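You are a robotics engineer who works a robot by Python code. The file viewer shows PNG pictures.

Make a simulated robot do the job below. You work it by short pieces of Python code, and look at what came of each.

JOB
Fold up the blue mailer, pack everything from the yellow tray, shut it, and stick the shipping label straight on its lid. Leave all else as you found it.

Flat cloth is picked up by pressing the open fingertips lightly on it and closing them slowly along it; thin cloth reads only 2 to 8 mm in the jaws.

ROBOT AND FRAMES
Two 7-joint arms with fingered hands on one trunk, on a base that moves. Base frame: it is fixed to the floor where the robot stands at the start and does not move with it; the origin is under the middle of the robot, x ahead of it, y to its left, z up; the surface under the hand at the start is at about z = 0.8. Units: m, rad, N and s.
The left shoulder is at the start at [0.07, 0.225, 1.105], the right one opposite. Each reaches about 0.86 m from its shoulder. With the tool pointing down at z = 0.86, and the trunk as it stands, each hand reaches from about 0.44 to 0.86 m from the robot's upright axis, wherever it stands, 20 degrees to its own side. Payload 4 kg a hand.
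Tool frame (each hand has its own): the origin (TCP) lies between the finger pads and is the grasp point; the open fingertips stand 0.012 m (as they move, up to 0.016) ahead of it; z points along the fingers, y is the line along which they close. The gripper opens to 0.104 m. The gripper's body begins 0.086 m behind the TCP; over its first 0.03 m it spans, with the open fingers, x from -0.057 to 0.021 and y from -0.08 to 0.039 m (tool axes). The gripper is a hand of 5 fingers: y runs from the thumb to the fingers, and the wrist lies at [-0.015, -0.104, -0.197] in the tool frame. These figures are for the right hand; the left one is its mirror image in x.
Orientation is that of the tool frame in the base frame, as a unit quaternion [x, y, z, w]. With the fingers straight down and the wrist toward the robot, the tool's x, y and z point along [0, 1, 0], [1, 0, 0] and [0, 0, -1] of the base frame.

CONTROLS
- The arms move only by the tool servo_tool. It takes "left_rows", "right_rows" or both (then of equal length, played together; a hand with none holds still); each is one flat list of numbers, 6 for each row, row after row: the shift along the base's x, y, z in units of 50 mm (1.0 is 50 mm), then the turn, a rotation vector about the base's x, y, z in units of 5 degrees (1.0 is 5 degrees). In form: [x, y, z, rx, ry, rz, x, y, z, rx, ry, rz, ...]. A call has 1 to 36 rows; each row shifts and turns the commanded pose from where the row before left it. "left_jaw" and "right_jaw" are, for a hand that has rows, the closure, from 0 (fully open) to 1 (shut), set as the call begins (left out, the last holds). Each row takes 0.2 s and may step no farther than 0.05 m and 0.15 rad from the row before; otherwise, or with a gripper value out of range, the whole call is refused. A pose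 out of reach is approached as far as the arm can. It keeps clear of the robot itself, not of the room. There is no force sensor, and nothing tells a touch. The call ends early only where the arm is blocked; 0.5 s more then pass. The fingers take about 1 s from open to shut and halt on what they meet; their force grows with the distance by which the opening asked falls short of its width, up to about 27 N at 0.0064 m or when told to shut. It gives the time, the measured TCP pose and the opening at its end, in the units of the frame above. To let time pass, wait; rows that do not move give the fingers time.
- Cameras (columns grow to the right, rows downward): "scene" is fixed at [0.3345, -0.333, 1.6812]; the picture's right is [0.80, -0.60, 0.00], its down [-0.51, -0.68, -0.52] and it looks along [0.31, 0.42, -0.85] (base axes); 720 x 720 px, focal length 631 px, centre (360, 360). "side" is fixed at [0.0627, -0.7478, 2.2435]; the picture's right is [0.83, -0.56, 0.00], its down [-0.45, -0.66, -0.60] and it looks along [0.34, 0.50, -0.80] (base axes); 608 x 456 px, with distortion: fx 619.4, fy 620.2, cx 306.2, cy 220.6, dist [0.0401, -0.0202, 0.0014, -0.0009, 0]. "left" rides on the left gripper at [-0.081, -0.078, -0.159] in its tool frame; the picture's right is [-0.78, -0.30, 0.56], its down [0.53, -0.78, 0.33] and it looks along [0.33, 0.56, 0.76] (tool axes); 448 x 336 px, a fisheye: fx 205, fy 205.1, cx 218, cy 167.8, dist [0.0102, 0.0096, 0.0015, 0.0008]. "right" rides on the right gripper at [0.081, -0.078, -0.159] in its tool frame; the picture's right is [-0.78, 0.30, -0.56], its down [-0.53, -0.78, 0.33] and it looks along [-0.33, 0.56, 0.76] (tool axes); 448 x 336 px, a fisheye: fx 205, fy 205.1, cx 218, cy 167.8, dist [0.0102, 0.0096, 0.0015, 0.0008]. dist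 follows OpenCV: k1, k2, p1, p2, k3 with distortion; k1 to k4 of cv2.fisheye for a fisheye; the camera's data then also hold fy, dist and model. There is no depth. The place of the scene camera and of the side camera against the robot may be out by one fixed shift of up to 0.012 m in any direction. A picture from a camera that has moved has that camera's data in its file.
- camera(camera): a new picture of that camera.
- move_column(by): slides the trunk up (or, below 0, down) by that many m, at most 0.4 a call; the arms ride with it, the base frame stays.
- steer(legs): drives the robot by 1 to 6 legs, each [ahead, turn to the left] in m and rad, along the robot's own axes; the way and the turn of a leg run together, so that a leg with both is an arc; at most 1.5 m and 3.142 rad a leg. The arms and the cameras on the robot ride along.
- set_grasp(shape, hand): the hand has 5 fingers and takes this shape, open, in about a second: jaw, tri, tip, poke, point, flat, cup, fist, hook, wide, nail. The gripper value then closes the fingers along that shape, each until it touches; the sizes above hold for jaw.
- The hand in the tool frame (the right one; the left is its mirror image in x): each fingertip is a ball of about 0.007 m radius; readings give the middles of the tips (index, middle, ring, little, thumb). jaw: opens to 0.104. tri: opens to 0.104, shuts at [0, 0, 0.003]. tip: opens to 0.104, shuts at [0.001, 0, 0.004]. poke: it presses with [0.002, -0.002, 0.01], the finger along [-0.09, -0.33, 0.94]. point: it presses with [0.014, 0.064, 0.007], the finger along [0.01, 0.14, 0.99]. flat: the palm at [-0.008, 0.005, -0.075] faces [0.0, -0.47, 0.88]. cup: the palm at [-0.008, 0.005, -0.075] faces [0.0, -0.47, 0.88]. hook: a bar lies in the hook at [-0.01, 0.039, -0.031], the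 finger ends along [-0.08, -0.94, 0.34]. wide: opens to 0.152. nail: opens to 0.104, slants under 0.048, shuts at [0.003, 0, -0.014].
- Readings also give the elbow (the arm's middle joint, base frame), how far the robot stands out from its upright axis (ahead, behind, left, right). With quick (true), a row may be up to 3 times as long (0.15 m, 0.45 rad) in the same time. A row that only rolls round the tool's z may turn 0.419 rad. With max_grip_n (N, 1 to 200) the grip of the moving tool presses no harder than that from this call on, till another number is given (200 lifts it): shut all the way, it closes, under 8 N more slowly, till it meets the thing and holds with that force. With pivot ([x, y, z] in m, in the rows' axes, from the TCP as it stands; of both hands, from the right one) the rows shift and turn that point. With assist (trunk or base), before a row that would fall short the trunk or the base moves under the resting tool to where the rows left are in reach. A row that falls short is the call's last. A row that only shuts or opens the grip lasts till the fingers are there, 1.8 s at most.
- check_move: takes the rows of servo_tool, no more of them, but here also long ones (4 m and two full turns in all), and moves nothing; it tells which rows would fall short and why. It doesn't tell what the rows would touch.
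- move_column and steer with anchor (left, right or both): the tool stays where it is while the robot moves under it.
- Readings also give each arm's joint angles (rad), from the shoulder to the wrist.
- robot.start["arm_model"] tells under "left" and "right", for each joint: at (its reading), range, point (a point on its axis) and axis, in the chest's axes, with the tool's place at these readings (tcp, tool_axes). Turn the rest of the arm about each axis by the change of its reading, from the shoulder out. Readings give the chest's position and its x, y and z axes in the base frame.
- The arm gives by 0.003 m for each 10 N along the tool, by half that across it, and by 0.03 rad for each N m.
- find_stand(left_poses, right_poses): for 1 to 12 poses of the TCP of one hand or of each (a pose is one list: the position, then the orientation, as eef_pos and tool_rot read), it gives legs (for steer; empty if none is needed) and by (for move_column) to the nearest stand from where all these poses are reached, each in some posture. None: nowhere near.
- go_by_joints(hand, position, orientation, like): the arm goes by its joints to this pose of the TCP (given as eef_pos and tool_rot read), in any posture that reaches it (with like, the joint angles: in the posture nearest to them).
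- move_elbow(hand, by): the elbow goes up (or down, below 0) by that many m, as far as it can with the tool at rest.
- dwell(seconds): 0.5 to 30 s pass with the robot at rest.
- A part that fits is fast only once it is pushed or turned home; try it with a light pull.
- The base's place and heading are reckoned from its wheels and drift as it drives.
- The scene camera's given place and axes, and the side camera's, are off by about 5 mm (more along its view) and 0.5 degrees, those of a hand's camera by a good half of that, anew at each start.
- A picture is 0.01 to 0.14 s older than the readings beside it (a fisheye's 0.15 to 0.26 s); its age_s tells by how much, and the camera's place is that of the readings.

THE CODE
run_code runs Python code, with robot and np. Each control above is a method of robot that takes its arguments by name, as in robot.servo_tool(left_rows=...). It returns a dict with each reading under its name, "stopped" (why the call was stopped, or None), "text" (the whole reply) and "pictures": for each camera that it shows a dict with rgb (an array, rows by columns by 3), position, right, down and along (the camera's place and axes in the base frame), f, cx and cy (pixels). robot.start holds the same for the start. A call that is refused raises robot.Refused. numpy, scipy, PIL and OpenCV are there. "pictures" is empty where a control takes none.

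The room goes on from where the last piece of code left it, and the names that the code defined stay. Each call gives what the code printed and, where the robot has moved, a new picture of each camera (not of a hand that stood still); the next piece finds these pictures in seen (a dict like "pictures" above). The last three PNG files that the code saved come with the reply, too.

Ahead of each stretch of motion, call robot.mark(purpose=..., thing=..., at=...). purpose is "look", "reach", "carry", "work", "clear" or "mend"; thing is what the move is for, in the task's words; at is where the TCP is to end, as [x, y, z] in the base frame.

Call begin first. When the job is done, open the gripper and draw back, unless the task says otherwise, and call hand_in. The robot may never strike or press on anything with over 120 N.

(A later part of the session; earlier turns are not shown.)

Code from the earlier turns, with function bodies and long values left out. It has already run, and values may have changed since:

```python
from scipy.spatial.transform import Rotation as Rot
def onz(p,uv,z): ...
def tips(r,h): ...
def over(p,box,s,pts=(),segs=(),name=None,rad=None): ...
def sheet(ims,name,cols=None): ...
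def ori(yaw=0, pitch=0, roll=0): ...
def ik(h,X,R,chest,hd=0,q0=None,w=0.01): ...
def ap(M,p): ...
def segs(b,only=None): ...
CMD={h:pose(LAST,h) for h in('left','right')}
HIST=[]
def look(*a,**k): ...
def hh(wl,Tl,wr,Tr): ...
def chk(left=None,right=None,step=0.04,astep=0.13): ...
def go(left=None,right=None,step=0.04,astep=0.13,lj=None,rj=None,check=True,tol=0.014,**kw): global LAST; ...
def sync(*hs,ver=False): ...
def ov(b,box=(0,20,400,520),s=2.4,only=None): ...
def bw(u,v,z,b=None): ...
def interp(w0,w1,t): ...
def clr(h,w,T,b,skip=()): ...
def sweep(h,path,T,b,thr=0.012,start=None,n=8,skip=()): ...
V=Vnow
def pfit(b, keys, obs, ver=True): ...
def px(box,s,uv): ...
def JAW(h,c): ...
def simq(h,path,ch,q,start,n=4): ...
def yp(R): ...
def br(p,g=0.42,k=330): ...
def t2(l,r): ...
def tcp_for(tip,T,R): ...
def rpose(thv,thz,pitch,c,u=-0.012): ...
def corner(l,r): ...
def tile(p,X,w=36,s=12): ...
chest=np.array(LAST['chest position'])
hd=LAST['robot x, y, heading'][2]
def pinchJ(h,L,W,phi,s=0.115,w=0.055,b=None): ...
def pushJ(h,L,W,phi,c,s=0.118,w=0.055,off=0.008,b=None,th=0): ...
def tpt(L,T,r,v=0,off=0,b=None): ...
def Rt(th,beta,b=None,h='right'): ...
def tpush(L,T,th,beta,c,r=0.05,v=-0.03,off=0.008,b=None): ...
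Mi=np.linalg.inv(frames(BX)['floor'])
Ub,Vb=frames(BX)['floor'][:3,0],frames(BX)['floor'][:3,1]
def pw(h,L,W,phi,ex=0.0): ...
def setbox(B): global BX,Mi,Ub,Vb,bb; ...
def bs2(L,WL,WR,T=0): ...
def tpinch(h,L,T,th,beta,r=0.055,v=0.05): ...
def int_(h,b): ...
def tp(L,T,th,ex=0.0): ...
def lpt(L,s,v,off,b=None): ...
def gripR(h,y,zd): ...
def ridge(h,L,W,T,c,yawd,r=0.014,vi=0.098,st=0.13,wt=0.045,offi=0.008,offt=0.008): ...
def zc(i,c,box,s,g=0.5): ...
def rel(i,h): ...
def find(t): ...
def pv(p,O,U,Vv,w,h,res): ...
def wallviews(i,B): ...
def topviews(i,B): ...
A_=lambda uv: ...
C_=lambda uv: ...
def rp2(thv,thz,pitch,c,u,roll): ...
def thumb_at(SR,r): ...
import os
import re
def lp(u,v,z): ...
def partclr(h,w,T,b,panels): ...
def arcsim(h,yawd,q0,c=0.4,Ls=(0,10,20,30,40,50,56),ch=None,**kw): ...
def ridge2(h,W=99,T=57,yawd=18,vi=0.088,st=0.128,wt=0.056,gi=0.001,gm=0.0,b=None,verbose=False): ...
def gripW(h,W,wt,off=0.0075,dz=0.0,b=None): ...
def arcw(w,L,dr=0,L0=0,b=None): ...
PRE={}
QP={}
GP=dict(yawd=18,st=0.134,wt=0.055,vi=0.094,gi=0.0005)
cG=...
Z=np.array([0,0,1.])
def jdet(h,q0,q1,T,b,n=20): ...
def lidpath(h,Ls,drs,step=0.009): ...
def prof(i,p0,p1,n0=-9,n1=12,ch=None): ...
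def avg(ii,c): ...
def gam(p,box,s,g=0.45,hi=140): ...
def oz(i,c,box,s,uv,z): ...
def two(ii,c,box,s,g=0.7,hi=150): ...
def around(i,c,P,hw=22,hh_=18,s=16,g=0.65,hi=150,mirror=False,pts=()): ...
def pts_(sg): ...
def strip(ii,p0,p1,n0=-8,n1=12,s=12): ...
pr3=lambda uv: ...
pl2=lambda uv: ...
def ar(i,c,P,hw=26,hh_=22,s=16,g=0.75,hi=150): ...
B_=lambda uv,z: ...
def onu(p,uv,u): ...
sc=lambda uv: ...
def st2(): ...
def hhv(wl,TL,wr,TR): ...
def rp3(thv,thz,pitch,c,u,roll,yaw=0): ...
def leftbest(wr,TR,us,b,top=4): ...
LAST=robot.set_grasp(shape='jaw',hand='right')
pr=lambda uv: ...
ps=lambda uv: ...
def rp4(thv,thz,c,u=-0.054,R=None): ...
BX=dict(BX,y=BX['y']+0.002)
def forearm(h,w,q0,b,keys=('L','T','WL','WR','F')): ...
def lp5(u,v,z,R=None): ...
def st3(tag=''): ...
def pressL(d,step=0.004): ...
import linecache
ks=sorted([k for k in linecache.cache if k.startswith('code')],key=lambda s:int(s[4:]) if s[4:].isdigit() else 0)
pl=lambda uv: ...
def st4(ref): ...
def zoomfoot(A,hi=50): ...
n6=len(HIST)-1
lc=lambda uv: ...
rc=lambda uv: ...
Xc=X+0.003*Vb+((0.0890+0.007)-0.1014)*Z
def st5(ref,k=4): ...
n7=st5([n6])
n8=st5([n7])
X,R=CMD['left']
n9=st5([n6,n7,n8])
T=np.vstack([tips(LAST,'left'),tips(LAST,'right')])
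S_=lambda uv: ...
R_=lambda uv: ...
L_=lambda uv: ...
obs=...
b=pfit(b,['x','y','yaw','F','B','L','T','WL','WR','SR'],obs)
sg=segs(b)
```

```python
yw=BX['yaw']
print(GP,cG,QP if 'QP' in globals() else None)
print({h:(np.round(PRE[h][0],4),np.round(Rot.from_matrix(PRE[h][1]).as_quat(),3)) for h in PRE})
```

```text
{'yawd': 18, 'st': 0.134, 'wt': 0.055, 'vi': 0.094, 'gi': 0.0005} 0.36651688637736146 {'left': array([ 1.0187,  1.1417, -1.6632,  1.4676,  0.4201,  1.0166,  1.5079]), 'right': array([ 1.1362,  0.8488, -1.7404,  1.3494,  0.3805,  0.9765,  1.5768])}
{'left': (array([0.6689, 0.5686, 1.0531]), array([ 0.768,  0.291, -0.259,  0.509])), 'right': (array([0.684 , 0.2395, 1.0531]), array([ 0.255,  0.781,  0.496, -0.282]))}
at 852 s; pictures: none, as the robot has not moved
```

```python
sync()
TP=np.array(LAST['left_fingertips']); TRn=np.array(LAST['right_fingertips'])
X,R=CMD['left']; XR_,RR_=CMD['right']
print(np.round(ap(Mi,X+R@TP[0]),4), np.round([ap(Mi,XR_+RR_@t) for t in TRn],4))
for yaw_,pit,rol in((-64,12,6),(-60,14,8),(-56,14,8)):
    Rh=ori(yaw_,pit,rol)
    lp=lambda u,v,z,R_=Rh:(bw(u,v,z)-R_@TP[0],R_)
    a1=lp(0.016,-0.112,0.905,R); a2=lp(-0.005,-0.04,0.905,interp(CMD['left'],lp(0,0,0),0.4)[1]); a3=lp(0.003,0.052,0.856); a4=lp(0.005,0.055,0.829); a5=lp(0.008,0.030,0.829)
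    PL=[a1,a2,a3,a4,a5]; print(yaw_,pit,rol)
    sweep('left',PL,TP,BX,0.025); q_=LAST['left_joint angles']
    for w in PL:
        q_,d,e_=forearm('left',w,q_,BX); print(np.round(q_,2),d,e_)
rr=(XR_+0.0125*Vb+0.022*Z,RR_)
sweep('right',[rr],TRn,BX,0.02)
print([hh(w,TP,r_,TRn) for w,r_ in((a1,CMD['right']),(interp(a1,a2,.5),interp(CMD['right'],rr,.25)),(a2,interp(CMD['right'],rr,.5)),(a3,rr),(a5,rr))])
```

```text
[ 0.0211 -0.1279  0.1014] [[-0.058  -0.1165  0.0281]
 [-0.0432 -0.1155  0.0315]
 [-0.0265 -0.1141  0.0381]
 [-0.0146 -0.1128  0.0532]
 [-0.051  -0.1548  0.0262]]
-64 12 6
l 0 [0.6   0.31  0.907] L:palm 20i@0.1 | WR:f1 14i@0.1 | EBR:f0 20i@0.1 | SR:f0 11i@0.1 | IR:f0 9o@0.1
l 1 [0.58  0.382 0.907] IR:f0 25o@0.1
l 2 [0.589 0.473 0.859] 
l 3 [0.591 0.476 0.832] floor:f0 20i@1.0 | WL:wrist 24i@1.0 | EFL:th 23i@1.0 | IL:th 20o@1.0 | table:f0 23@1.0
l 4 [0.594 0.451 0.832] floor:f0 20i@0.1 | WL:wrist 25i@0.1 | IL:th 23o@0.1 | table:f0 23@0.1
[ 0.96  0.65 -1.85  1.84 -0.99 -0.38  2.  ] {} 0.0
[ 1.19  0.79 -2.09  2.01 -0.75 -0.41  1.83] {} 0.0
[ 1.39  0.82 -2.36  1.94 -0.6  -0.33  1.74] {} 0.0
[ 1.28  0.82 -2.28  1.86 -0.68 -0.3   1.77] {} 0.0
[ 1.3   0.73 -2.31  1.85 -0.61 -0.35  1.76] {'WL': 38} 0.0
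-60 14 8
l 0 [0.6   0.31  0.907] L:palm 20i@0.1 | WR:f1 14i@0.1 | EBR:f0 20i@0.1 | SR:f0 11i@0.1 | IR:f0 9o@0.1
l 1 [0.58  0.382 0.907] IR:f0 25o@0.1
l 2 [0.589 0.473 0.859] 
l 3 [0.591 0.476 0.832] floor:f0 20i@1.0 | EFL:th 23i@1.0 | IL:th 21o@1.0 | table:f0 23@1.0
l 4 [0.594 0.451 0.832] floor:f0 20i@0.1 | IL:th 24o@0.1 | table:f0 23@0.1
[ 0.96  0.65 -1.85  1.84 -0.99 -0.38  2.  ] {} 0.0
[ 1.16  0.8  -2.07  2.02 -0.74 -0.45  1.8 ] {} 0.0
[ 1.31  0.85 -2.3   1.97 -0.58 -0.43  1.68] {} 0.0
[ 1.21  0.84 -2.24  1.89 -0.68 -0.4   1.73] {} 0.0
[ 1.23  0.76 -2.26  1.88 -0.6  -0.45  1.71] {} 0.0
-56 14 8
l 0 [0.6   0.31  0.907] L:palm 20i@0.1 | WR:f1 14i@0.1 | EBR:f0 20i@0.1 | SR:f0 11i@0.1 | IR:f0 9o@0.1
l 1 [0.58  0.382 0.907] IR:f0 25o@0.1
l 2 [0.589 0.473 0.859] 
l 3 [0.591 0.476 0.832] floor:f0 20i@1.0 | IL:th 23o@1.0 | table:f0 23@1.0
l 4 [0.594 0.451 0.832] floor:f0 20i@0.1 | table:f0 23@0.1
[ 0.96  0.65 -1.85  1.84 -0.99 -0.38  2.  ] {} 0.0
[ 1.15  0.79 -2.08  2.03 -0.72 -0.49  1.79] {} 0.0
[ 1.29  0.85 -2.29  2.   -0.52 -0.51  1.65] {} 0.0
[ 1.2   0.83 -2.24  1.91 -0.61 -0.48  1.7 ] {} 0.0
[ 1.21  0.76 -2.25  1.9  -0.54 -0.53  1.68] {} 0.0
r 0 [0.53  0.297 0.855] F:f0 12i@0.1 | EFR:tht 3o@1.0 | SR:tht -1o@1.0 | IR:tht 5i@1.0
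['f0-palm 15', 'f0-f3 21', 'f0-f2 42', 'palm-f2 99', 'palm-f2 74']
at 852 s; pictures: scene, side
```

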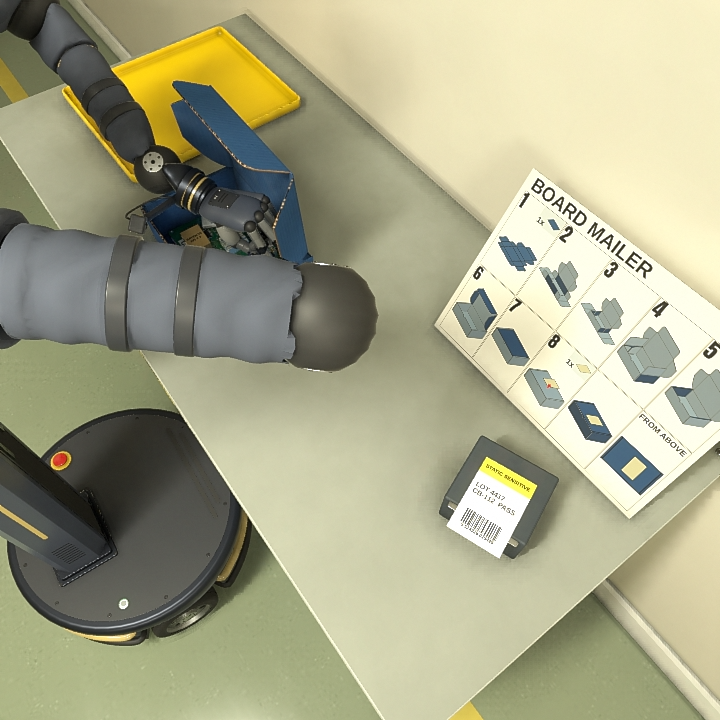

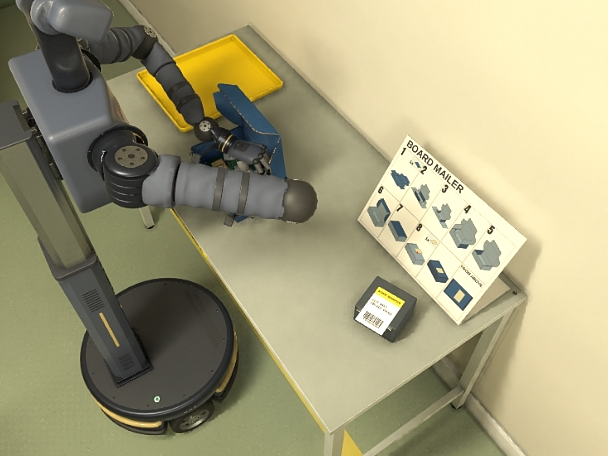

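```python
Rh=ori(-62,13,7)
lp=lambda u,v,z,R_=None:(bw(u,v,z)-(Rh if R_ is None else R_)@TP[0],(Rh if R_ is None else R_))
a1=lp(0.016,-0.112,0.905,R); a2=lp(-0.005,-0.04,0.905,interp(CMD['left'],lp(0,0,0),0.4)[1]); a3=lp(0.003,0.053,0.853)
rr=(XR_+0.011*Vb+0.022*Z,RR_)
robot.mark(purpose='mend',thing='circuit board, back to the middle of the mailer',at=[float(x) for x in lp(0.008,0.030,0.829)[0]])
go(left=[a1,a2,a3],right=[CMD['right'],interp(CMD['right'],rr,0.5),rr],step=0.035)
look(BX); look(BX)
Tt=np.vstack([tips(LAST,'left'),tips(LAST,'right')])
over(br(V['left'],0.6,290),(120,0,380,336),4,Tt,segs(BX,['F','B','floor','L']),'a.png',rad=.007)
over(br(V['right'],0.6,290),(140,20,380,260),5,Tt,segs(BX,['F','B','floor','L']),'b.png',rad=.007); os.remove('c.png')
print(np.round(ap(Mi,tips(LAST,'right')),4)); print(np.round(ap(Mi,tips(LAST,'left')),4))
```

```text
8 rows: every row is in reach
left t 855.2 pos [0.5903 0.4723 0.8544] err mm [ 1.1 -1.7 -1.5] deg [ 0.2 -0.3  0. ] gap 0.0 q [1.302, 0.853, -2.272, 1.948, -0.545, -0.363, 1.628] el [0.475, 0.8198, 1.2358]
right t 855.2 pos [0.5313 0.2943 0.8547] err mm [ 1.6 -1.6  0.1] deg [-0.   0.   0.1] gap 0.0229 q [1.466, 0.592, -2.407, 1.911, 0.007, -0.059, 0.887] el [0.4937, -0.0416, 1.2639]
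[[-0.0565 -0.1071  0.0502]
 [-0.0417 -0.1061  0.0536]
 [-0.0249 -0.1047  0.0602]
 [-0.013  -0.1034  0.0753]
 [-0.0494 -0.1454  0.0483]]
[[ 0.0042  0.0513  0.0505]
 [ 0.0014  0.067   0.099 ]
 [ 0.0127  0.0786  0.1075]
 [ 0.0206  0.0873  0.1161]
 [-0.0103  0.0576  0.0915]]
at 855 s; pictures: scene, right, left, side, a.png, b.png
```

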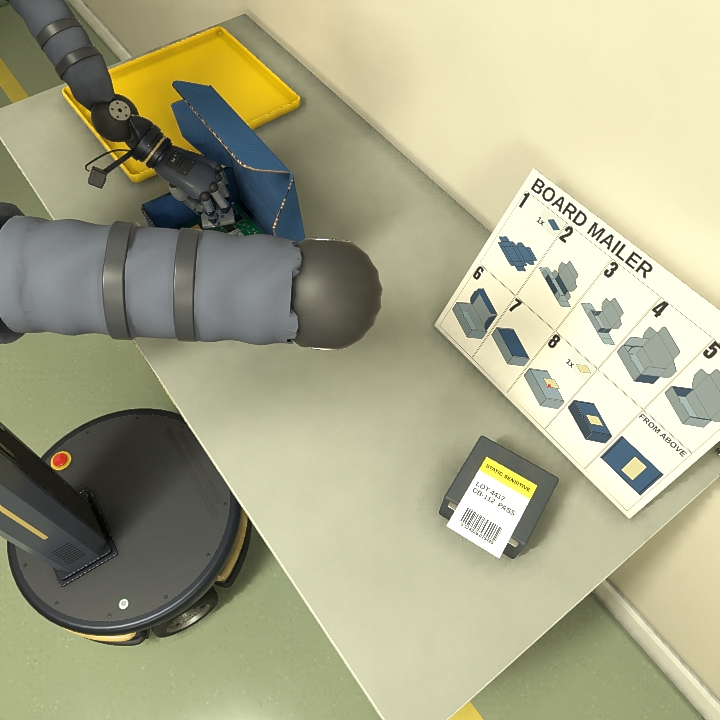

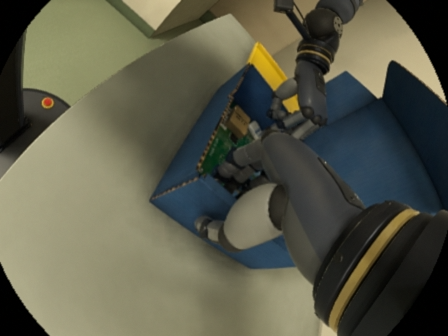

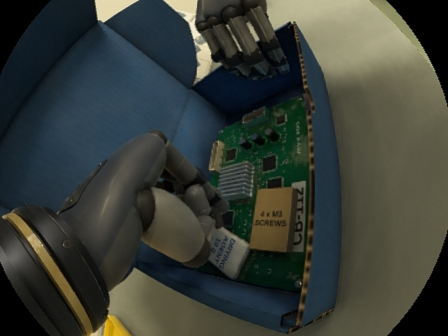

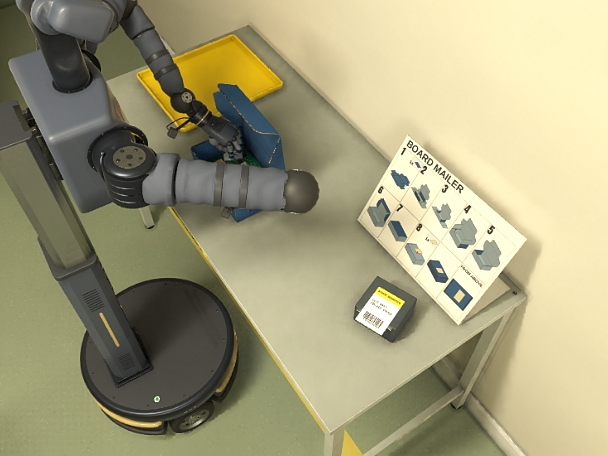

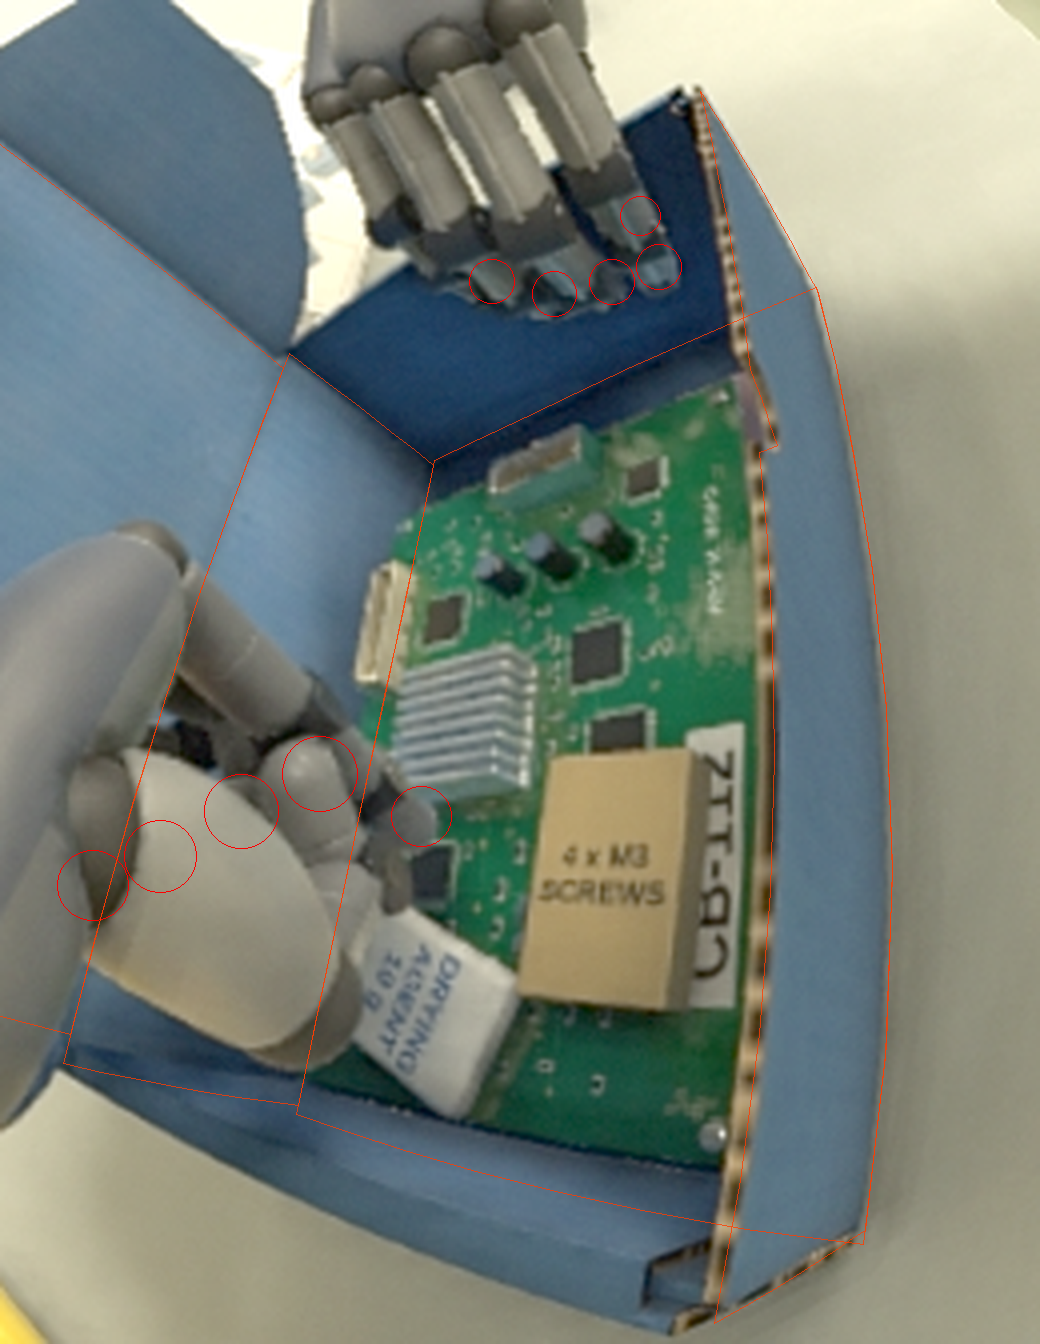

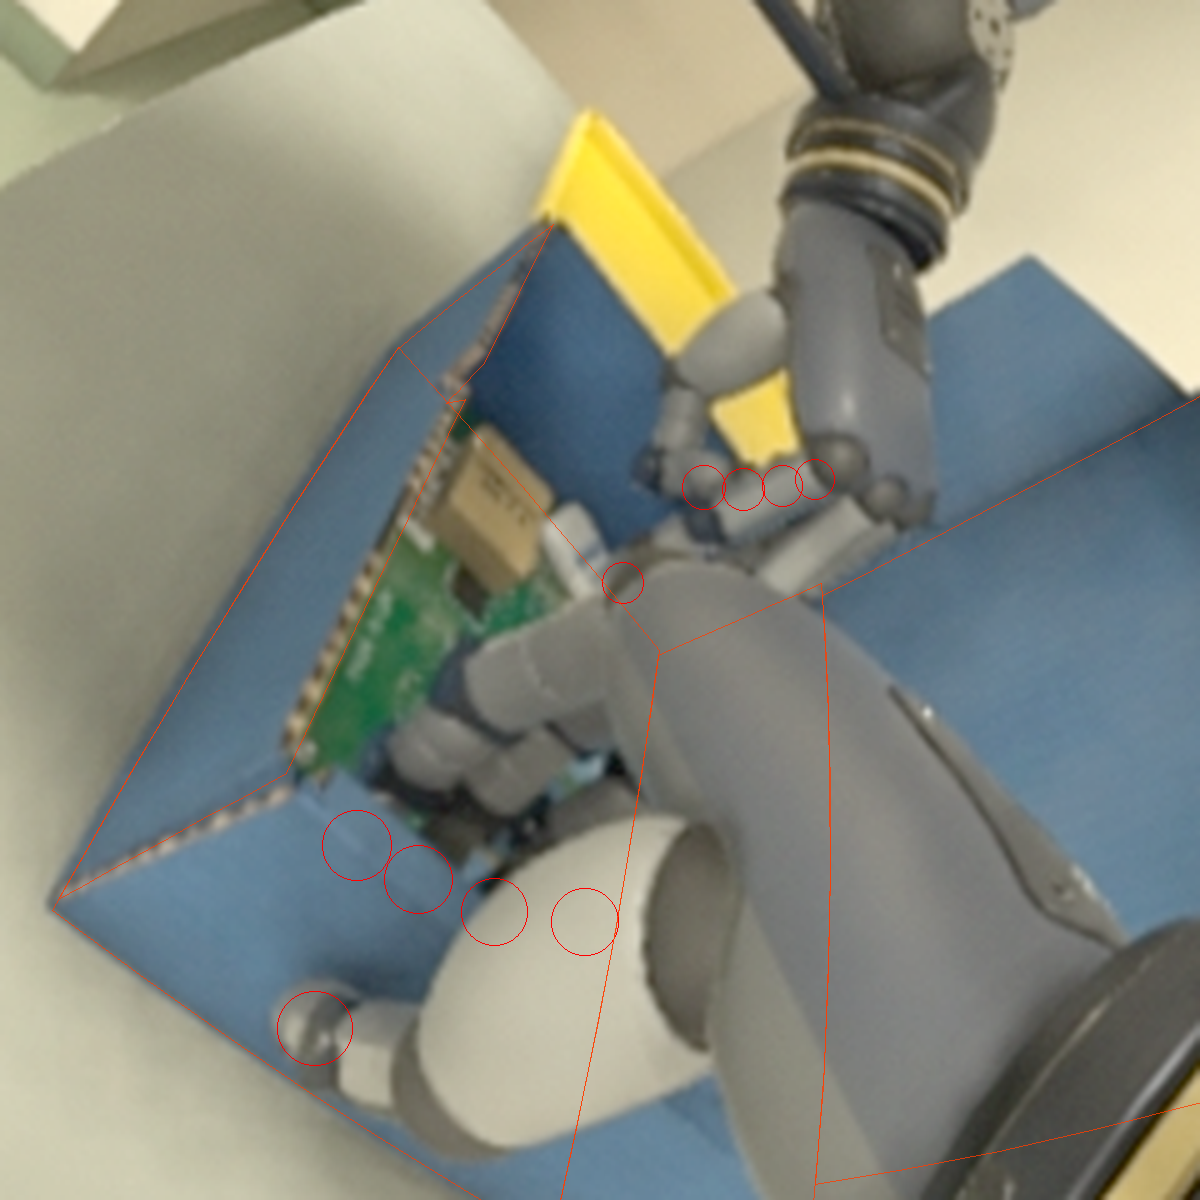

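```python
pl=lambda uv:px((120,0),4,uv)
P={}
for nme,l,z in [('hs front left top',(490,772),0.833),('hs front right top',(500,645),0.833),('des right edge',(420,910),0.829),('des front',(515,975),0.829),('board left',(600,1150),0.819),('board FR',(735,378),0.819)]:
    P[nme]=ap(Mi,onz(V['left'],pl(l),z)); print(nme,np.round(P[nme],4))
vf=P['hs front left top'][1]
if 0.034<vf<0.043 and P['des right edge'][1]>0.068:
    path=[lp(0.005,0.055,0.830)+(0.013,),lp(0.007,vf+0.007,0.830)+(0.008,),lp(0.008,vf+0.007-0.0165,0.830)+(0.006,)]
    go(left=path)
    print(np.round(ap(Mi,tips(LAST,'left')[0]),4))
    look(BX); look(BX)
    Tt=np.vstack([tips(LAST,'left'),tips(LAST,'right')])
    over(br(V['left'],0.6,290),(120,0,380,336),4,Tt,segs(BX,['F','B','floor','L']),'a.png',rad=.007)
    over(br(V['right'],0.6,290),(140,20,380,260),5,Tt,segs(BX,['F','B','floor','L']),'b.png',rad=.007); os.remove('c.png')
```

```text
hs front left top [0.002  0.0337 0.032 ]
hs front right top [ 0.0052 -0.0037  0.032 ]
des right edge [0.0222 0.0685 0.028 ]
des front [-0.0121  0.0837  0.028 ]
board left [-0.0352  0.1201  0.018 ]
board FR [-0.0625 -0.0849  0.018 ]
at 855 s; pictures: none, as the robot has not moved
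```

```python
vf=0.0345
path=[lp(0.006,0.052,0.8305)+(0.013,),lp(0.008,vf+0.007,0.8305)+(0.008,),lp(0.009,vf+0.007-0.0165,0.8305)+(0.006,)]
robot.mark(purpose='mend',thing='circuit board, back to the middle of the mailer',at=[float(x) for x in path[-1][0]])
go(left=path)
print(np.round(ap(Mi,tips(LAST,'left')[0]),4))
look(BX); look(BX)
Tt=np.vstack([tips(LAST,'left'),tips(LAST,'right')])
over(br(V['left'],0.6,290),(120,0,380,336),4,Tt,segs(BX,['F','B','floor','L']),'a.png',rad=.007)
over(br(V['right'],0.6,290),(140,20,380,260),5,Tt,segs(BX,['F','B','floor','L']),'b.png',rad=.007); os.remove('c.png')
```

```text
7 rows: every row is in reach
left t 857.1 pos [0.5961 0.4469 0.8333] err mm [ 1.3  1.  -0.1] deg [ 0.2 -0.3  0. ] gap 0.0 q [1.229, 0.759, -2.225, 1.868, -0.522, -0.393, 1.621] el [0.4862, 0.7976, 1.2115]
[0.0103 0.026  0.0294]
at 857 s; pictures: scene, left, side, a.png, b.png
```

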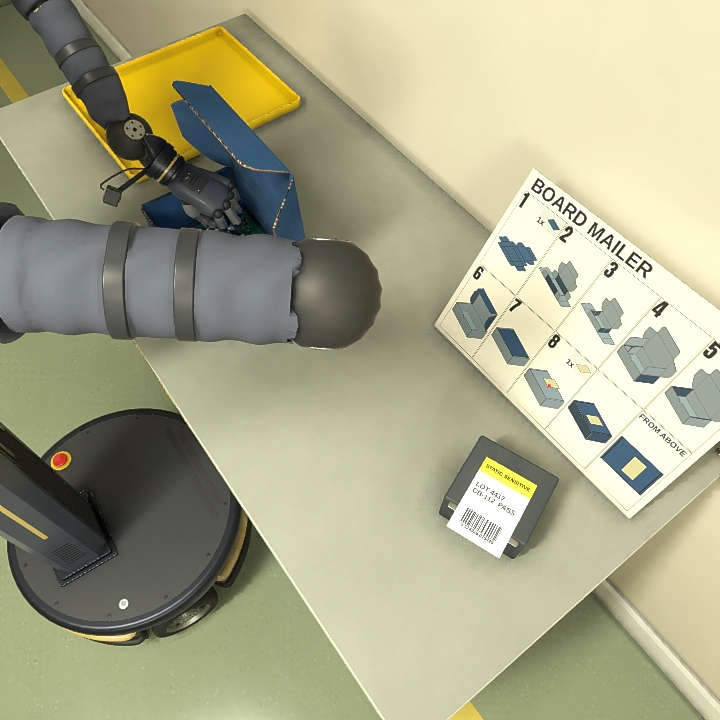

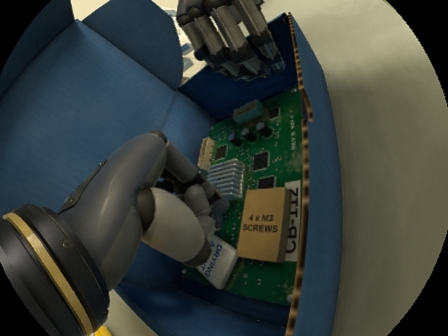

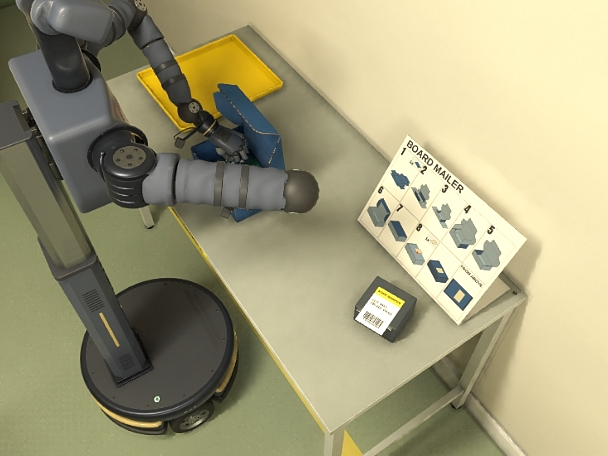

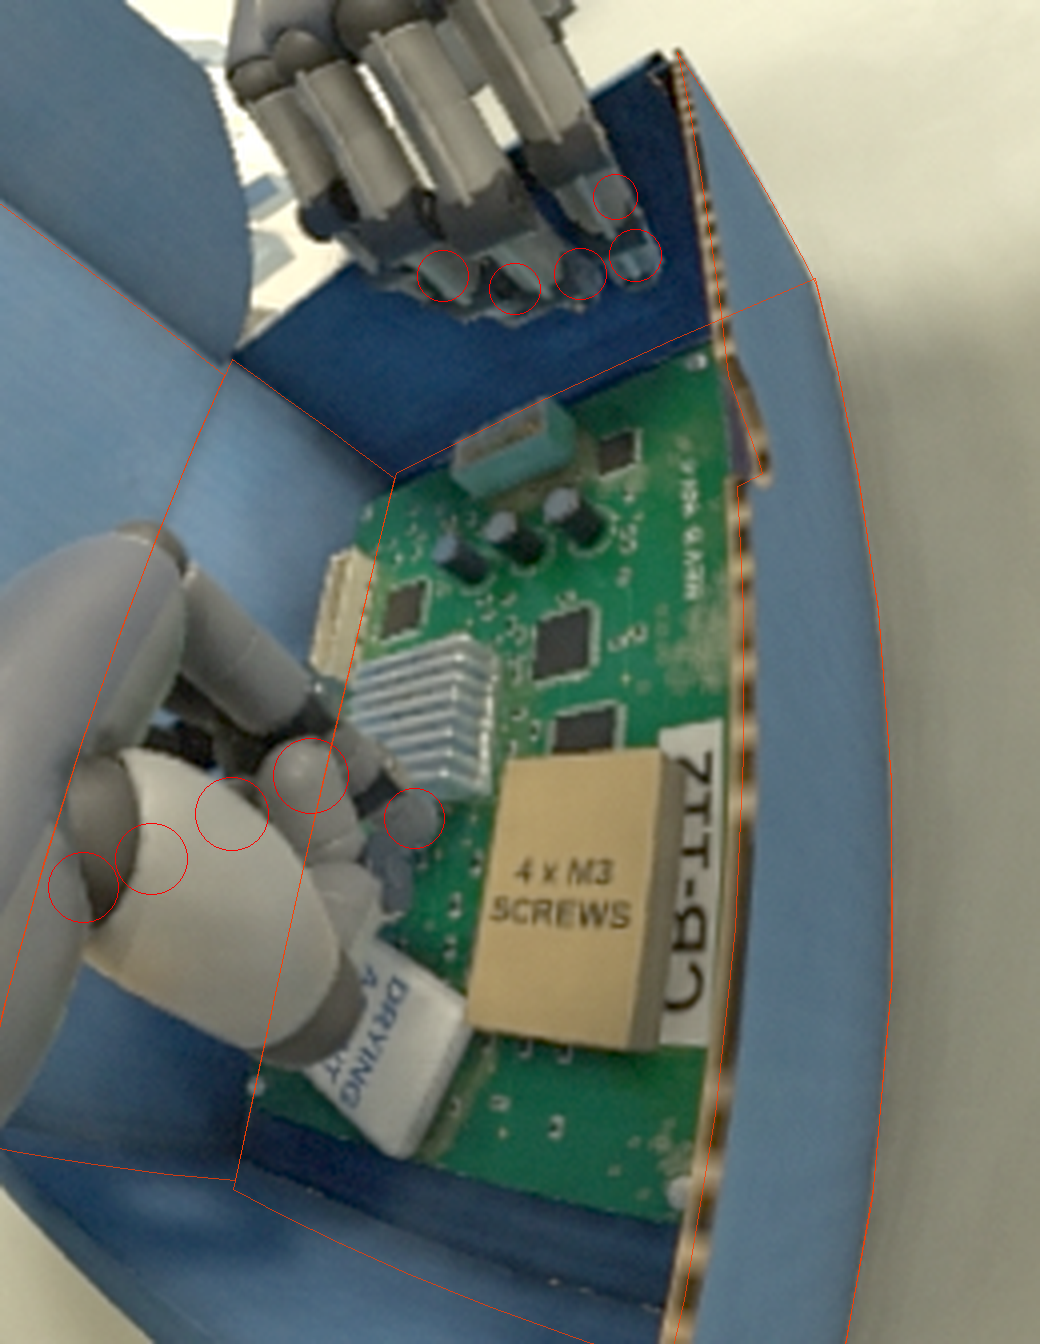

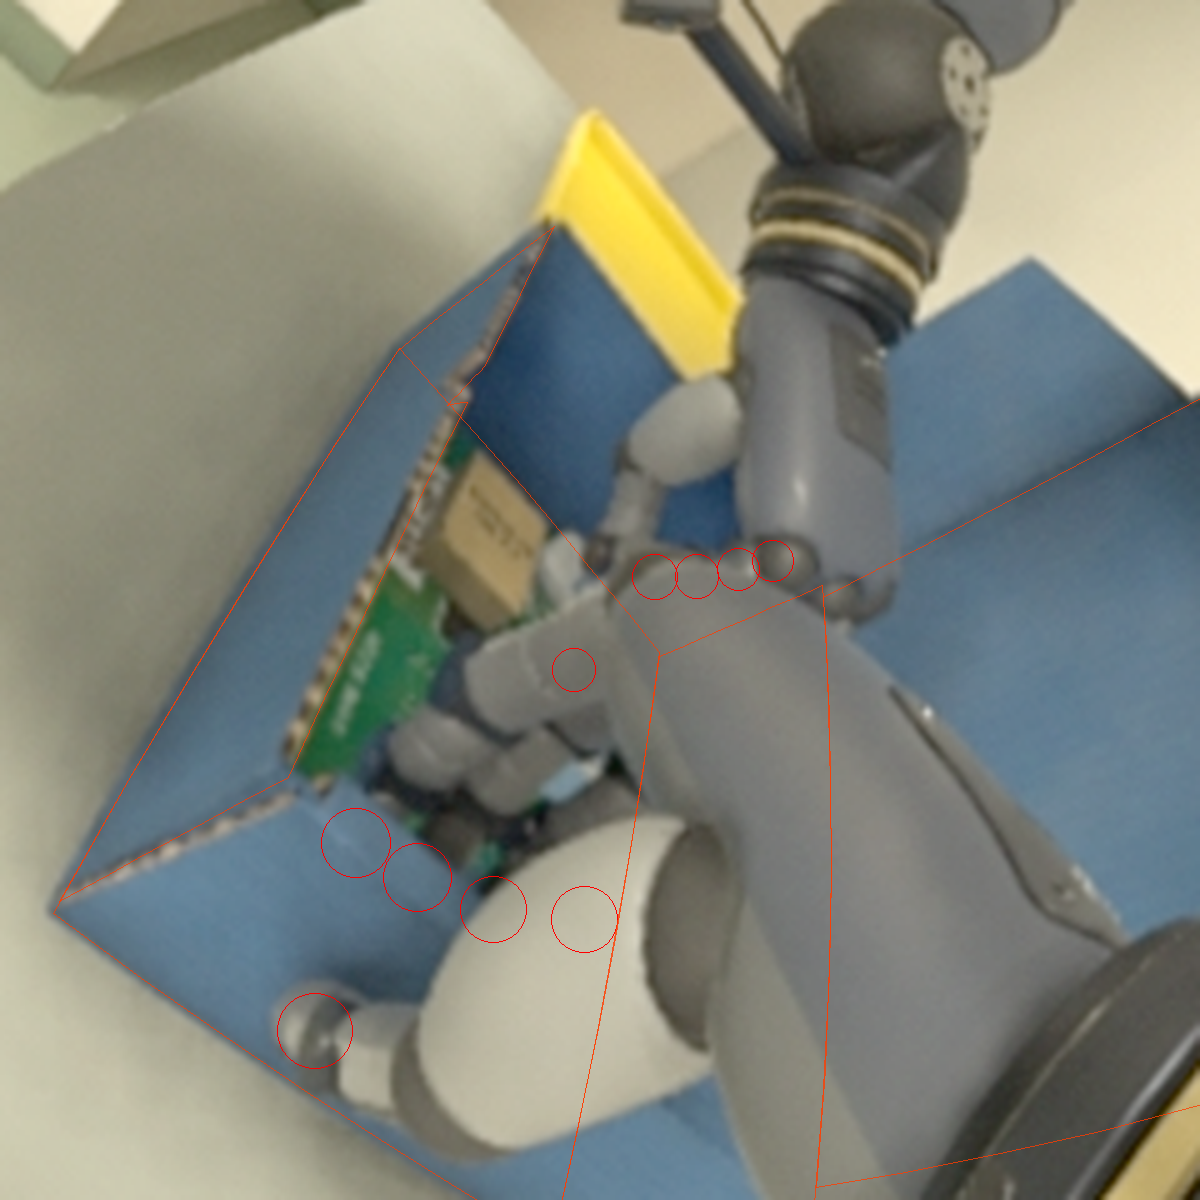

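```python
for nme,l,z in [('board left',(560,1200),0.819),('board left back',(250,1105),0.819),('wall foot',(552,1281),0.803),('board FR',(710,343),0.819),('board BR',(358,505),0.819),('des corner',(400,1155),0.826)]:
    print(nme,np.round(ap(Mi,onz(V['left'],pl(l),z)),4))
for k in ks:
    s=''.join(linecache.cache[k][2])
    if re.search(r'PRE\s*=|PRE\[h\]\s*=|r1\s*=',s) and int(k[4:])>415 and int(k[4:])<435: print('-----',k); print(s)
n=len(HIST)-1
gam(avg([n-1,n],'left'),(200,70,315,140),10,0.5,70).save('a.png')
```

```text
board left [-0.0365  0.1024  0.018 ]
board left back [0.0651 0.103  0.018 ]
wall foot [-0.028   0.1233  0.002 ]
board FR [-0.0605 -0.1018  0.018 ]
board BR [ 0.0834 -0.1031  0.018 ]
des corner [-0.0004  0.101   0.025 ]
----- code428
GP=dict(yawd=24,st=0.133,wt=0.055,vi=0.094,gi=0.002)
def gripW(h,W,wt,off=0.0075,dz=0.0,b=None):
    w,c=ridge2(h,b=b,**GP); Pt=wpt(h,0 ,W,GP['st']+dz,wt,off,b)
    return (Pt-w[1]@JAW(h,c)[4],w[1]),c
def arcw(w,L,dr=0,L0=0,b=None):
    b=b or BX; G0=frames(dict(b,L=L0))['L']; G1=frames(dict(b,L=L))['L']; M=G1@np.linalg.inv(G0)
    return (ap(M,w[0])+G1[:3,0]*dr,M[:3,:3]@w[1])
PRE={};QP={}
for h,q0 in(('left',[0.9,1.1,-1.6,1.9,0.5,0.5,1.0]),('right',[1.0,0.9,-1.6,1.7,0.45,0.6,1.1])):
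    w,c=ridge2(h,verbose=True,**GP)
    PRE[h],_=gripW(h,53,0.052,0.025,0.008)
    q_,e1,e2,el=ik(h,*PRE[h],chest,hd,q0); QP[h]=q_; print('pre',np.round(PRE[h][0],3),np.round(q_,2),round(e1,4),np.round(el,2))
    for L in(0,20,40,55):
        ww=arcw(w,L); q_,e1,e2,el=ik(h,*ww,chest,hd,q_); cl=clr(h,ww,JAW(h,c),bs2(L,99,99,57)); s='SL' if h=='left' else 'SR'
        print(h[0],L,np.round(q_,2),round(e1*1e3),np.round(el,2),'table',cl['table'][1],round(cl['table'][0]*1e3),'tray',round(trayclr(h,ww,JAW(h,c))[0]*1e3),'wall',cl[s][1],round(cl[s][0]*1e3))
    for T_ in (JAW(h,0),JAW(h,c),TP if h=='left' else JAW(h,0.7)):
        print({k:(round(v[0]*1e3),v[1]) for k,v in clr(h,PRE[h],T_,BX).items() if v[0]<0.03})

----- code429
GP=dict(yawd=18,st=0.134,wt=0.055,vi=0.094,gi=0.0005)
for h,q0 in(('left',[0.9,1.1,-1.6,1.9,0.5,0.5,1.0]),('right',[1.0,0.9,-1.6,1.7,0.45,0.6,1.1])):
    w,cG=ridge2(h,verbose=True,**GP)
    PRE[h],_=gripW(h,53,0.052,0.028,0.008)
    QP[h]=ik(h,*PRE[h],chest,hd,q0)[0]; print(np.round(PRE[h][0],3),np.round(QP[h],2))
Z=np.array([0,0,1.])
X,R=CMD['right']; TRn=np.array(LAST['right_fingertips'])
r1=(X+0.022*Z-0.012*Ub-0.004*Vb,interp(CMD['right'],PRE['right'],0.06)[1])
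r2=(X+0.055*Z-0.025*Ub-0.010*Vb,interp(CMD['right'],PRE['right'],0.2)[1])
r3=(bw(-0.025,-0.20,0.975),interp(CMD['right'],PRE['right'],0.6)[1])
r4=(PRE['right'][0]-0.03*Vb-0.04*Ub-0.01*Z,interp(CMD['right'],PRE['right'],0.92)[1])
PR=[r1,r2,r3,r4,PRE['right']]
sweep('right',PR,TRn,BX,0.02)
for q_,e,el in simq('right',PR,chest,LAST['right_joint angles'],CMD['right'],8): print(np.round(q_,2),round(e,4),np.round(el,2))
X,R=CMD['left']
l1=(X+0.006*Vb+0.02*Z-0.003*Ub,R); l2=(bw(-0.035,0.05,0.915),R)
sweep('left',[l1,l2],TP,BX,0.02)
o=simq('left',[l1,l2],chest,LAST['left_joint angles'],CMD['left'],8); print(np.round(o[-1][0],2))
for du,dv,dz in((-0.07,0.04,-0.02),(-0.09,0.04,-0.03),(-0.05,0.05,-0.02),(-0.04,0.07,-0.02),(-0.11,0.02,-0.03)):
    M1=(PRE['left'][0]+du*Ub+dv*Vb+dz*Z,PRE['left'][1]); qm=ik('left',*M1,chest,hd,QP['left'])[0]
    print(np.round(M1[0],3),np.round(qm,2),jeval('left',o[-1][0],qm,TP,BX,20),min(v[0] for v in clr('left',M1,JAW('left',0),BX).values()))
at 857 s; pictures: a.png
```

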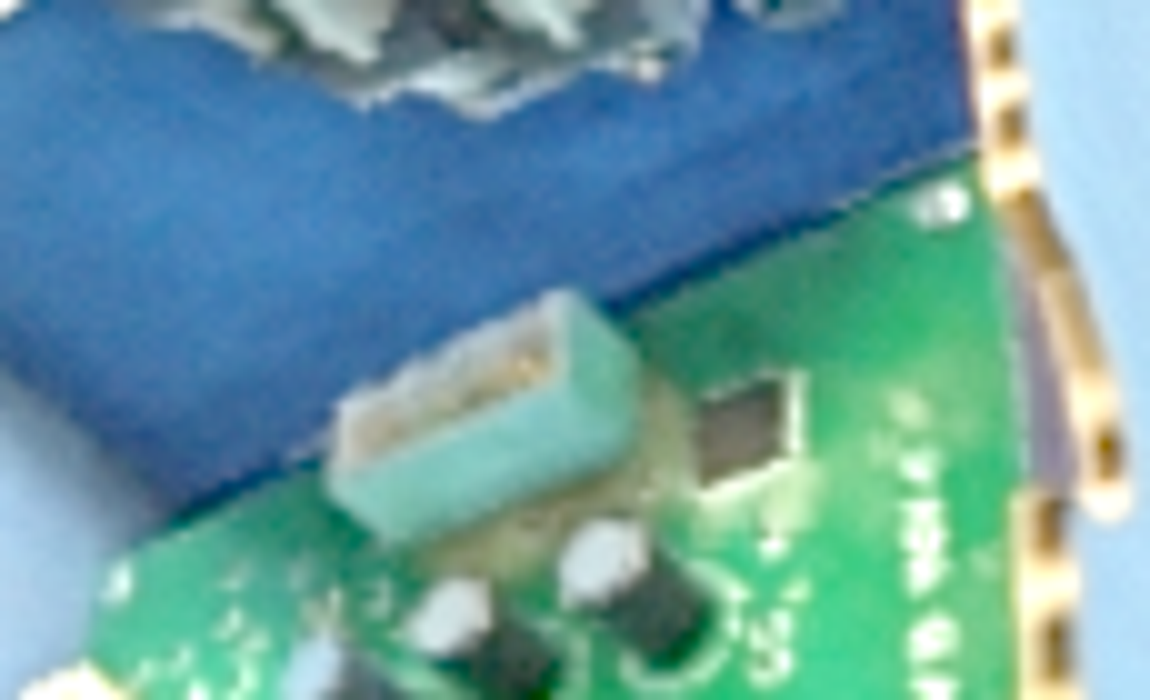

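```python
BX['IR']=180; BX['SR']=90; setbox(BX); L0=BX['L']
for h,q0 in(('left',QP['left']),('right',QP['right'])):
    w,cG=ridge2(h,**GP)
    PRE[h]=arcw(gripW(h,55,0.052,0.028,0.008)[0],L0)
    QP[h]=ik(h,*PRE[h],chest,hd,q0)[0]; print(np.round(PRE[h][0],3),np.round(QP[h],2),cG,{k:(round(v[0]*1e3),v[1]) for k,v in clr(h,PRE[h],JAW(h,cG),BX).items() if v[0]<0.03})
X,R=CMD['right']; TRn=np.array(LAST['right_fingertips'])
r1=(X+0.024*Z-0.002*Ub-0.005*Vb,interp(CMD['right'],PRE['right'],0.05)[1])
r2=(X+0.058*Z-0.005*Ub-0.012*Vb,interp(CMD['right'],PRE['right'],0.2)[1])
r3=(bw(-0.048,-0.21,0.965),interp(CMD['right'],PRE['right'],0.55)[1])
r4=(PRE['right'][0]-0.06*Vb-0.04*Ub-0.015*Z,interp(CMD['right'],PRE['right'],0.92)[1])
PR=[r1,r2,r3,r4,PRE['right']]
sweep('right',PR,TRn,BX,0.025); sweep('right',PR[3:],JAW('right',cG),BX,0.03,start=r3)
for q_,e,el in simq('right',PR,chest,LAST['right_joint angles'],CMD['right'],8): print(np.round(q_,2),round(e,4),np.round(el,2))
X,R=CMD['left']
l1=(X+0.006*Vb+0.02*Z-0.003*Ub,R); l1b=(bw(-0.025,0.045,0.895),R); l2=(bw(-0.055,0.07,0.92),R)
sweep('left',[l1,l1b,l2],TP,BX,0.03)
o=simq('left',[l1,l1b,l2],chest,LAST['left_joint angles'],CMD['left'],8); q2=o[-1][0]; print(np.round(q2,2))
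for u,v,z,f in((-0.06,0.22,0.98,0.7),(-0.065,0.22,0.98,0.75),(-0.05,0.235,0.99,0.8)):
    M1=(bw(u,v,z),interp(CMD['left'],PRE['left'],f)[1]); qm=ik('left',*M1,chest,hd,np.array(q2)*(1-f)+f*QP['left'])[0]
    print(np.round(M1[0],3),np.round(qm,2),jdet('left',q2,qm,TP,BX),{k:(round(v[0]*1e3),v[1]) for k,v in clr('left',M1,JAW('left',0),BX).items() if v[0]<0.03})
    l4=(PRE['left'][0]+0.05*Vb-0.03*Ub-0.012*Z,interp(M1,PRE['left'],0.8)[1])
    sweep('left',[l4,PRE['left']],JAW('left',cG),BX,0.03,start=M1)
chk(left=[l1,l1b,l2],right=[r1,r2,r3])
```

```text
[0.667 0.582 1.053] [ 1.03  1.12 -1.66  1.38  0.37  1.14  1.49] 0.36651853111193383 {'WL': (21, 'tht')}
[0.662 0.255 1.053] [ 1.06  0.91 -1.68  1.51  0.43  0.86  1.4 ] 0.36651853111193494 {'WR': (22, 'tht')}
r 0 [0.528 0.291 0.879] F:f0 17i@0.1 | EFR:tht 6o@0.1 | SR:tht 3o@0.1 | IR:tht 9i@0.1
r 1 [0.525 0.284 0.913] F:f0 24i@0.1 | WR:palm 21i@1.0 | EFR:tht 11o@0.1 | SR:tht 8o@0.1 | IR:f0 9o@0.4
r 2 [0.533 0.21  0.965] WR:palm 11i@0.2
r 3 [0.621 0.195 1.038] 
r 4 [0.662 0.255 1.053] L:f0 24o@1.0 | WR:tht 23o@1.0
r 0 [0.621 0.195 1.038] WR:f1 18o@0.4
r 1 [0.662 0.255 1.053] WR:tht 22o@1.0
[ 1.5   0.66 -2.4   1.96  0.02 -0.01  0.9 ] 0.0 [ 0.48 -0.06  1.28]
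[ 1.48  0.81 -2.32  1.98  0.06  0.16  0.93] 0.0 [ 0.45 -0.1   1.27]
[ 1.41  1.09 -2.24  1.82  0.22  0.7   0.98] 0.0 [ 0.37 -0.15  1.27]
[ 1.34  1.01 -2.11  1.55  0.55  1.03  1.22] 0.0 [ 0.39 -0.14  1.26]
[ 1.29  0.87 -2.03  1.51  0.7   0.95  1.23] 0.0 [ 0.43 -0.11  1.24]
l 0 [0.592 0.452 0.853] floor:f0 24i@0.1 | L:palm 30i@0.1 | table:f0 27@0.1
l 1 [0.56  0.465 0.895] 
l 2 [0.53 0.49 0.92] 
[ 1.51  1.02 -2.45  2.27 -0.42 -0.46  1.47]
[0.527 0.64  0.98 ] [ 1.05  1.45 -1.94  1.7   0.25  1.02  1.09] {'F': (9, 'f0', 0.4), 'WL': (24, 'palm', 0.6), 'EFL': (15, 'f0', 0.5), 'SL': (12, 'f0', 0.55), 'IL': (9, 'f0', 0.5)} {}
l 0 [0.637 0.633 1.041] WL:f0 25o@0.5
l 1 [0.667 0.582 1.053] WL:tht 21o@1.0
[0.522 0.641 0.98 ] [ 1.    1.44 -1.92  1.67  0.28  1.08  1.09] {'F': (3, 'f0', 0.4), 'WL': (28, 'palm', 0.6), 'EFL': (15, 'f0', 0.55), 'SL': (10, 'th', 0.45), 'IL': (8, 'f0', 0.55)} {}
l 0 [0.637 0.633 1.041] WL:f0 27o@0.5
l 1 [0.667 0.582 1.053] WL:tht 21o@1.0
[0.538 0.655 0.99 ] [ 0.98  1.41 -1.88  1.58  0.29  1.17  1.16] {'F': (9, 'f0', 0.4), 'WL': (17, 'palm', 0.6), 'EFL': (14, 'f0', 0.5), 'SL': (9, 'th', 0.4), 'IL': (7, 'f0', 0.5)} {}
l 0 [0.637 0.633 1.041] 
l 1 [0.667 0.582 1.053] WL:tht 21o@1.0
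7 rows: every row is in reach
at 857 s; pictures: scene, side
```

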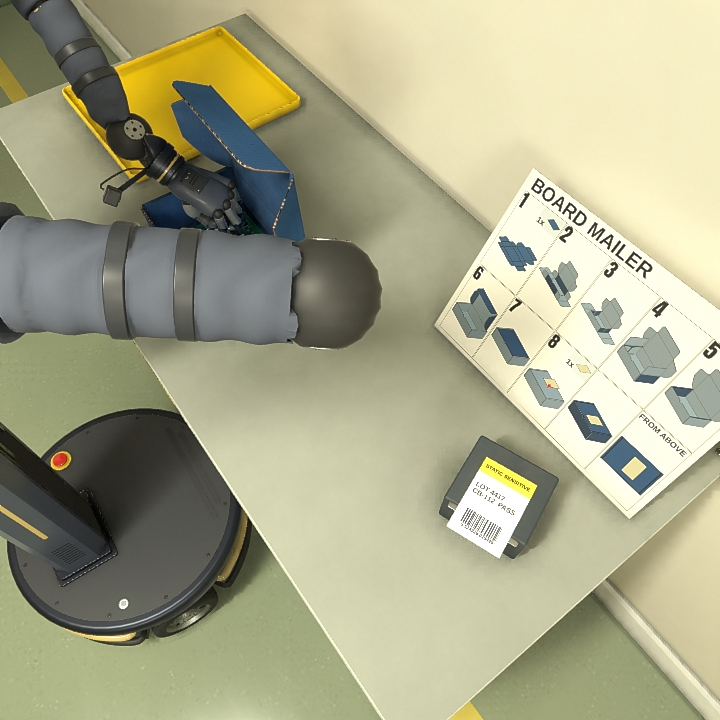

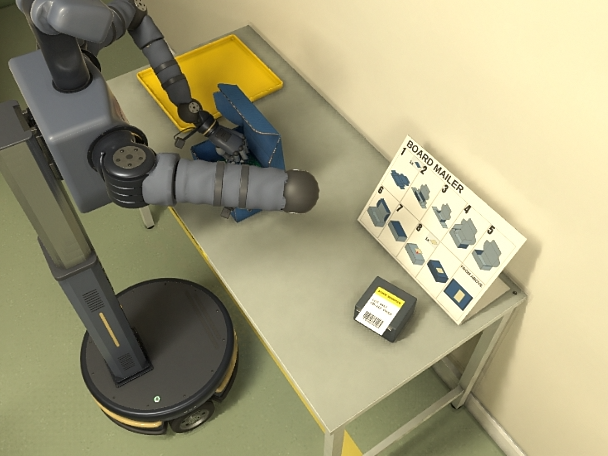

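```python
X,R=CMD['right']
r2=(X+0.058*Z-0.014*Ub-0.012*Vb,interp(CMD['right'],PRE['right'],0.2)[1]); r3=(bw(-0.055,-0.21,0.965),interp(CMD['right'],PRE['right'],0.55)[1])
sweep('right',[r1,r2,r3,r4],TRn,BX,0.025)
X,R=CMD['left']; l2=(bw(-0.06,0.075,0.937),R)
sweep('left',[l1,l1b,l2],TP,BX,0.03)
q2=simq('left',[l1,l1b,l2],chest,LAST['left_joint angles'],CMD['left'],8)[-1][0]
M1=(bw(-0.062,0.22,0.985),interp(CMD['left'],PRE['left'],0.7)[1]); qm=ik('left',*M1,chest,hd,np.array(q2)*0.3+0.7*QP['left'])[0]
print(jdet('left',q2,qm,TP,BX),forearm('left',l2,q2,BX))
robot.mark(purpose='reach',thing="the mailer's lid and its two wings",at=[float(x) for x in PRE['right'][0]])
go(left=[l1+(0.015,),l1b+(0.025,),l2],right=[r1+(0.015,),r2+(0.022,),r3],step=0.035)
print(jdet('left',LAST['left_joint angles'],qm,TP,BX))
look(BX); look(BX); ov(BX,(120,20,420,360),3.2)
```

```text
r 0 [0.528 0.291 0.879] F:f0 17i@0.1 | EFR:tht 6o@0.1 | SR:tht 3o@0.1 | IR:tht 9i@0.1
r 1 [0.516 0.284 0.913] F:f0 22i@0.4 | EFR:tht 11o@0.1 | SR:tht 8o@0.1 | IR:f0 9o@0.4
r 2 [0.526 0.21  0.965] WR:f3 19i@0.5
r 3 [0.621 0.195 1.038] 
l 0 [0.592 0.452 0.853] floor:f0 24i@0.1 | L:palm 30i@0.1 | table:f0 27@0.1
l 1 [0.56  0.465 0.895] 
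l 2 [0.525 0.495 0.937] 
{'F': (21, 'f0', 0.4), 'WL': (24, 'palm', 0.6), 'EFL': (28, 'f0', 0.5), 'SL': (24, 'f0', 0.5), 'IL': (21, 'f0', 0.5)} (array([ 1.5907,  1.0573, -2.4961,  2.3257, -0.3829, -0.4515,  1.4324]), {}, np.float64(0.0))
9 rows: every row is in reach
left t 860.3 pos [0.5256 0.4965 0.9368] err mm [ 0.4  1.1 -0.2] deg [ 0.  -0.2 -0. ] gap 0.0 q [1.384, 1.157, -2.244, 2.332, -0.145, -0.424, 1.108] el [0.4031, 0.8794, 1.2671]
right t 860.3 pos [0.5254 0.2094 0.9639] err mm [-0.6 -1.  -1.1] deg [ 0.2 -0.1  0.4] gap 0.0232 q [1.401, 1.107, -2.241, 1.838, 0.204, 0.703, 0.977] el [0.3676, -0.1498, 1.2691]
{'WL': (16, 'palm', 0.55)}
at 860 s; pictures: scene, right, left, side, c.png, a.png, b.png
```

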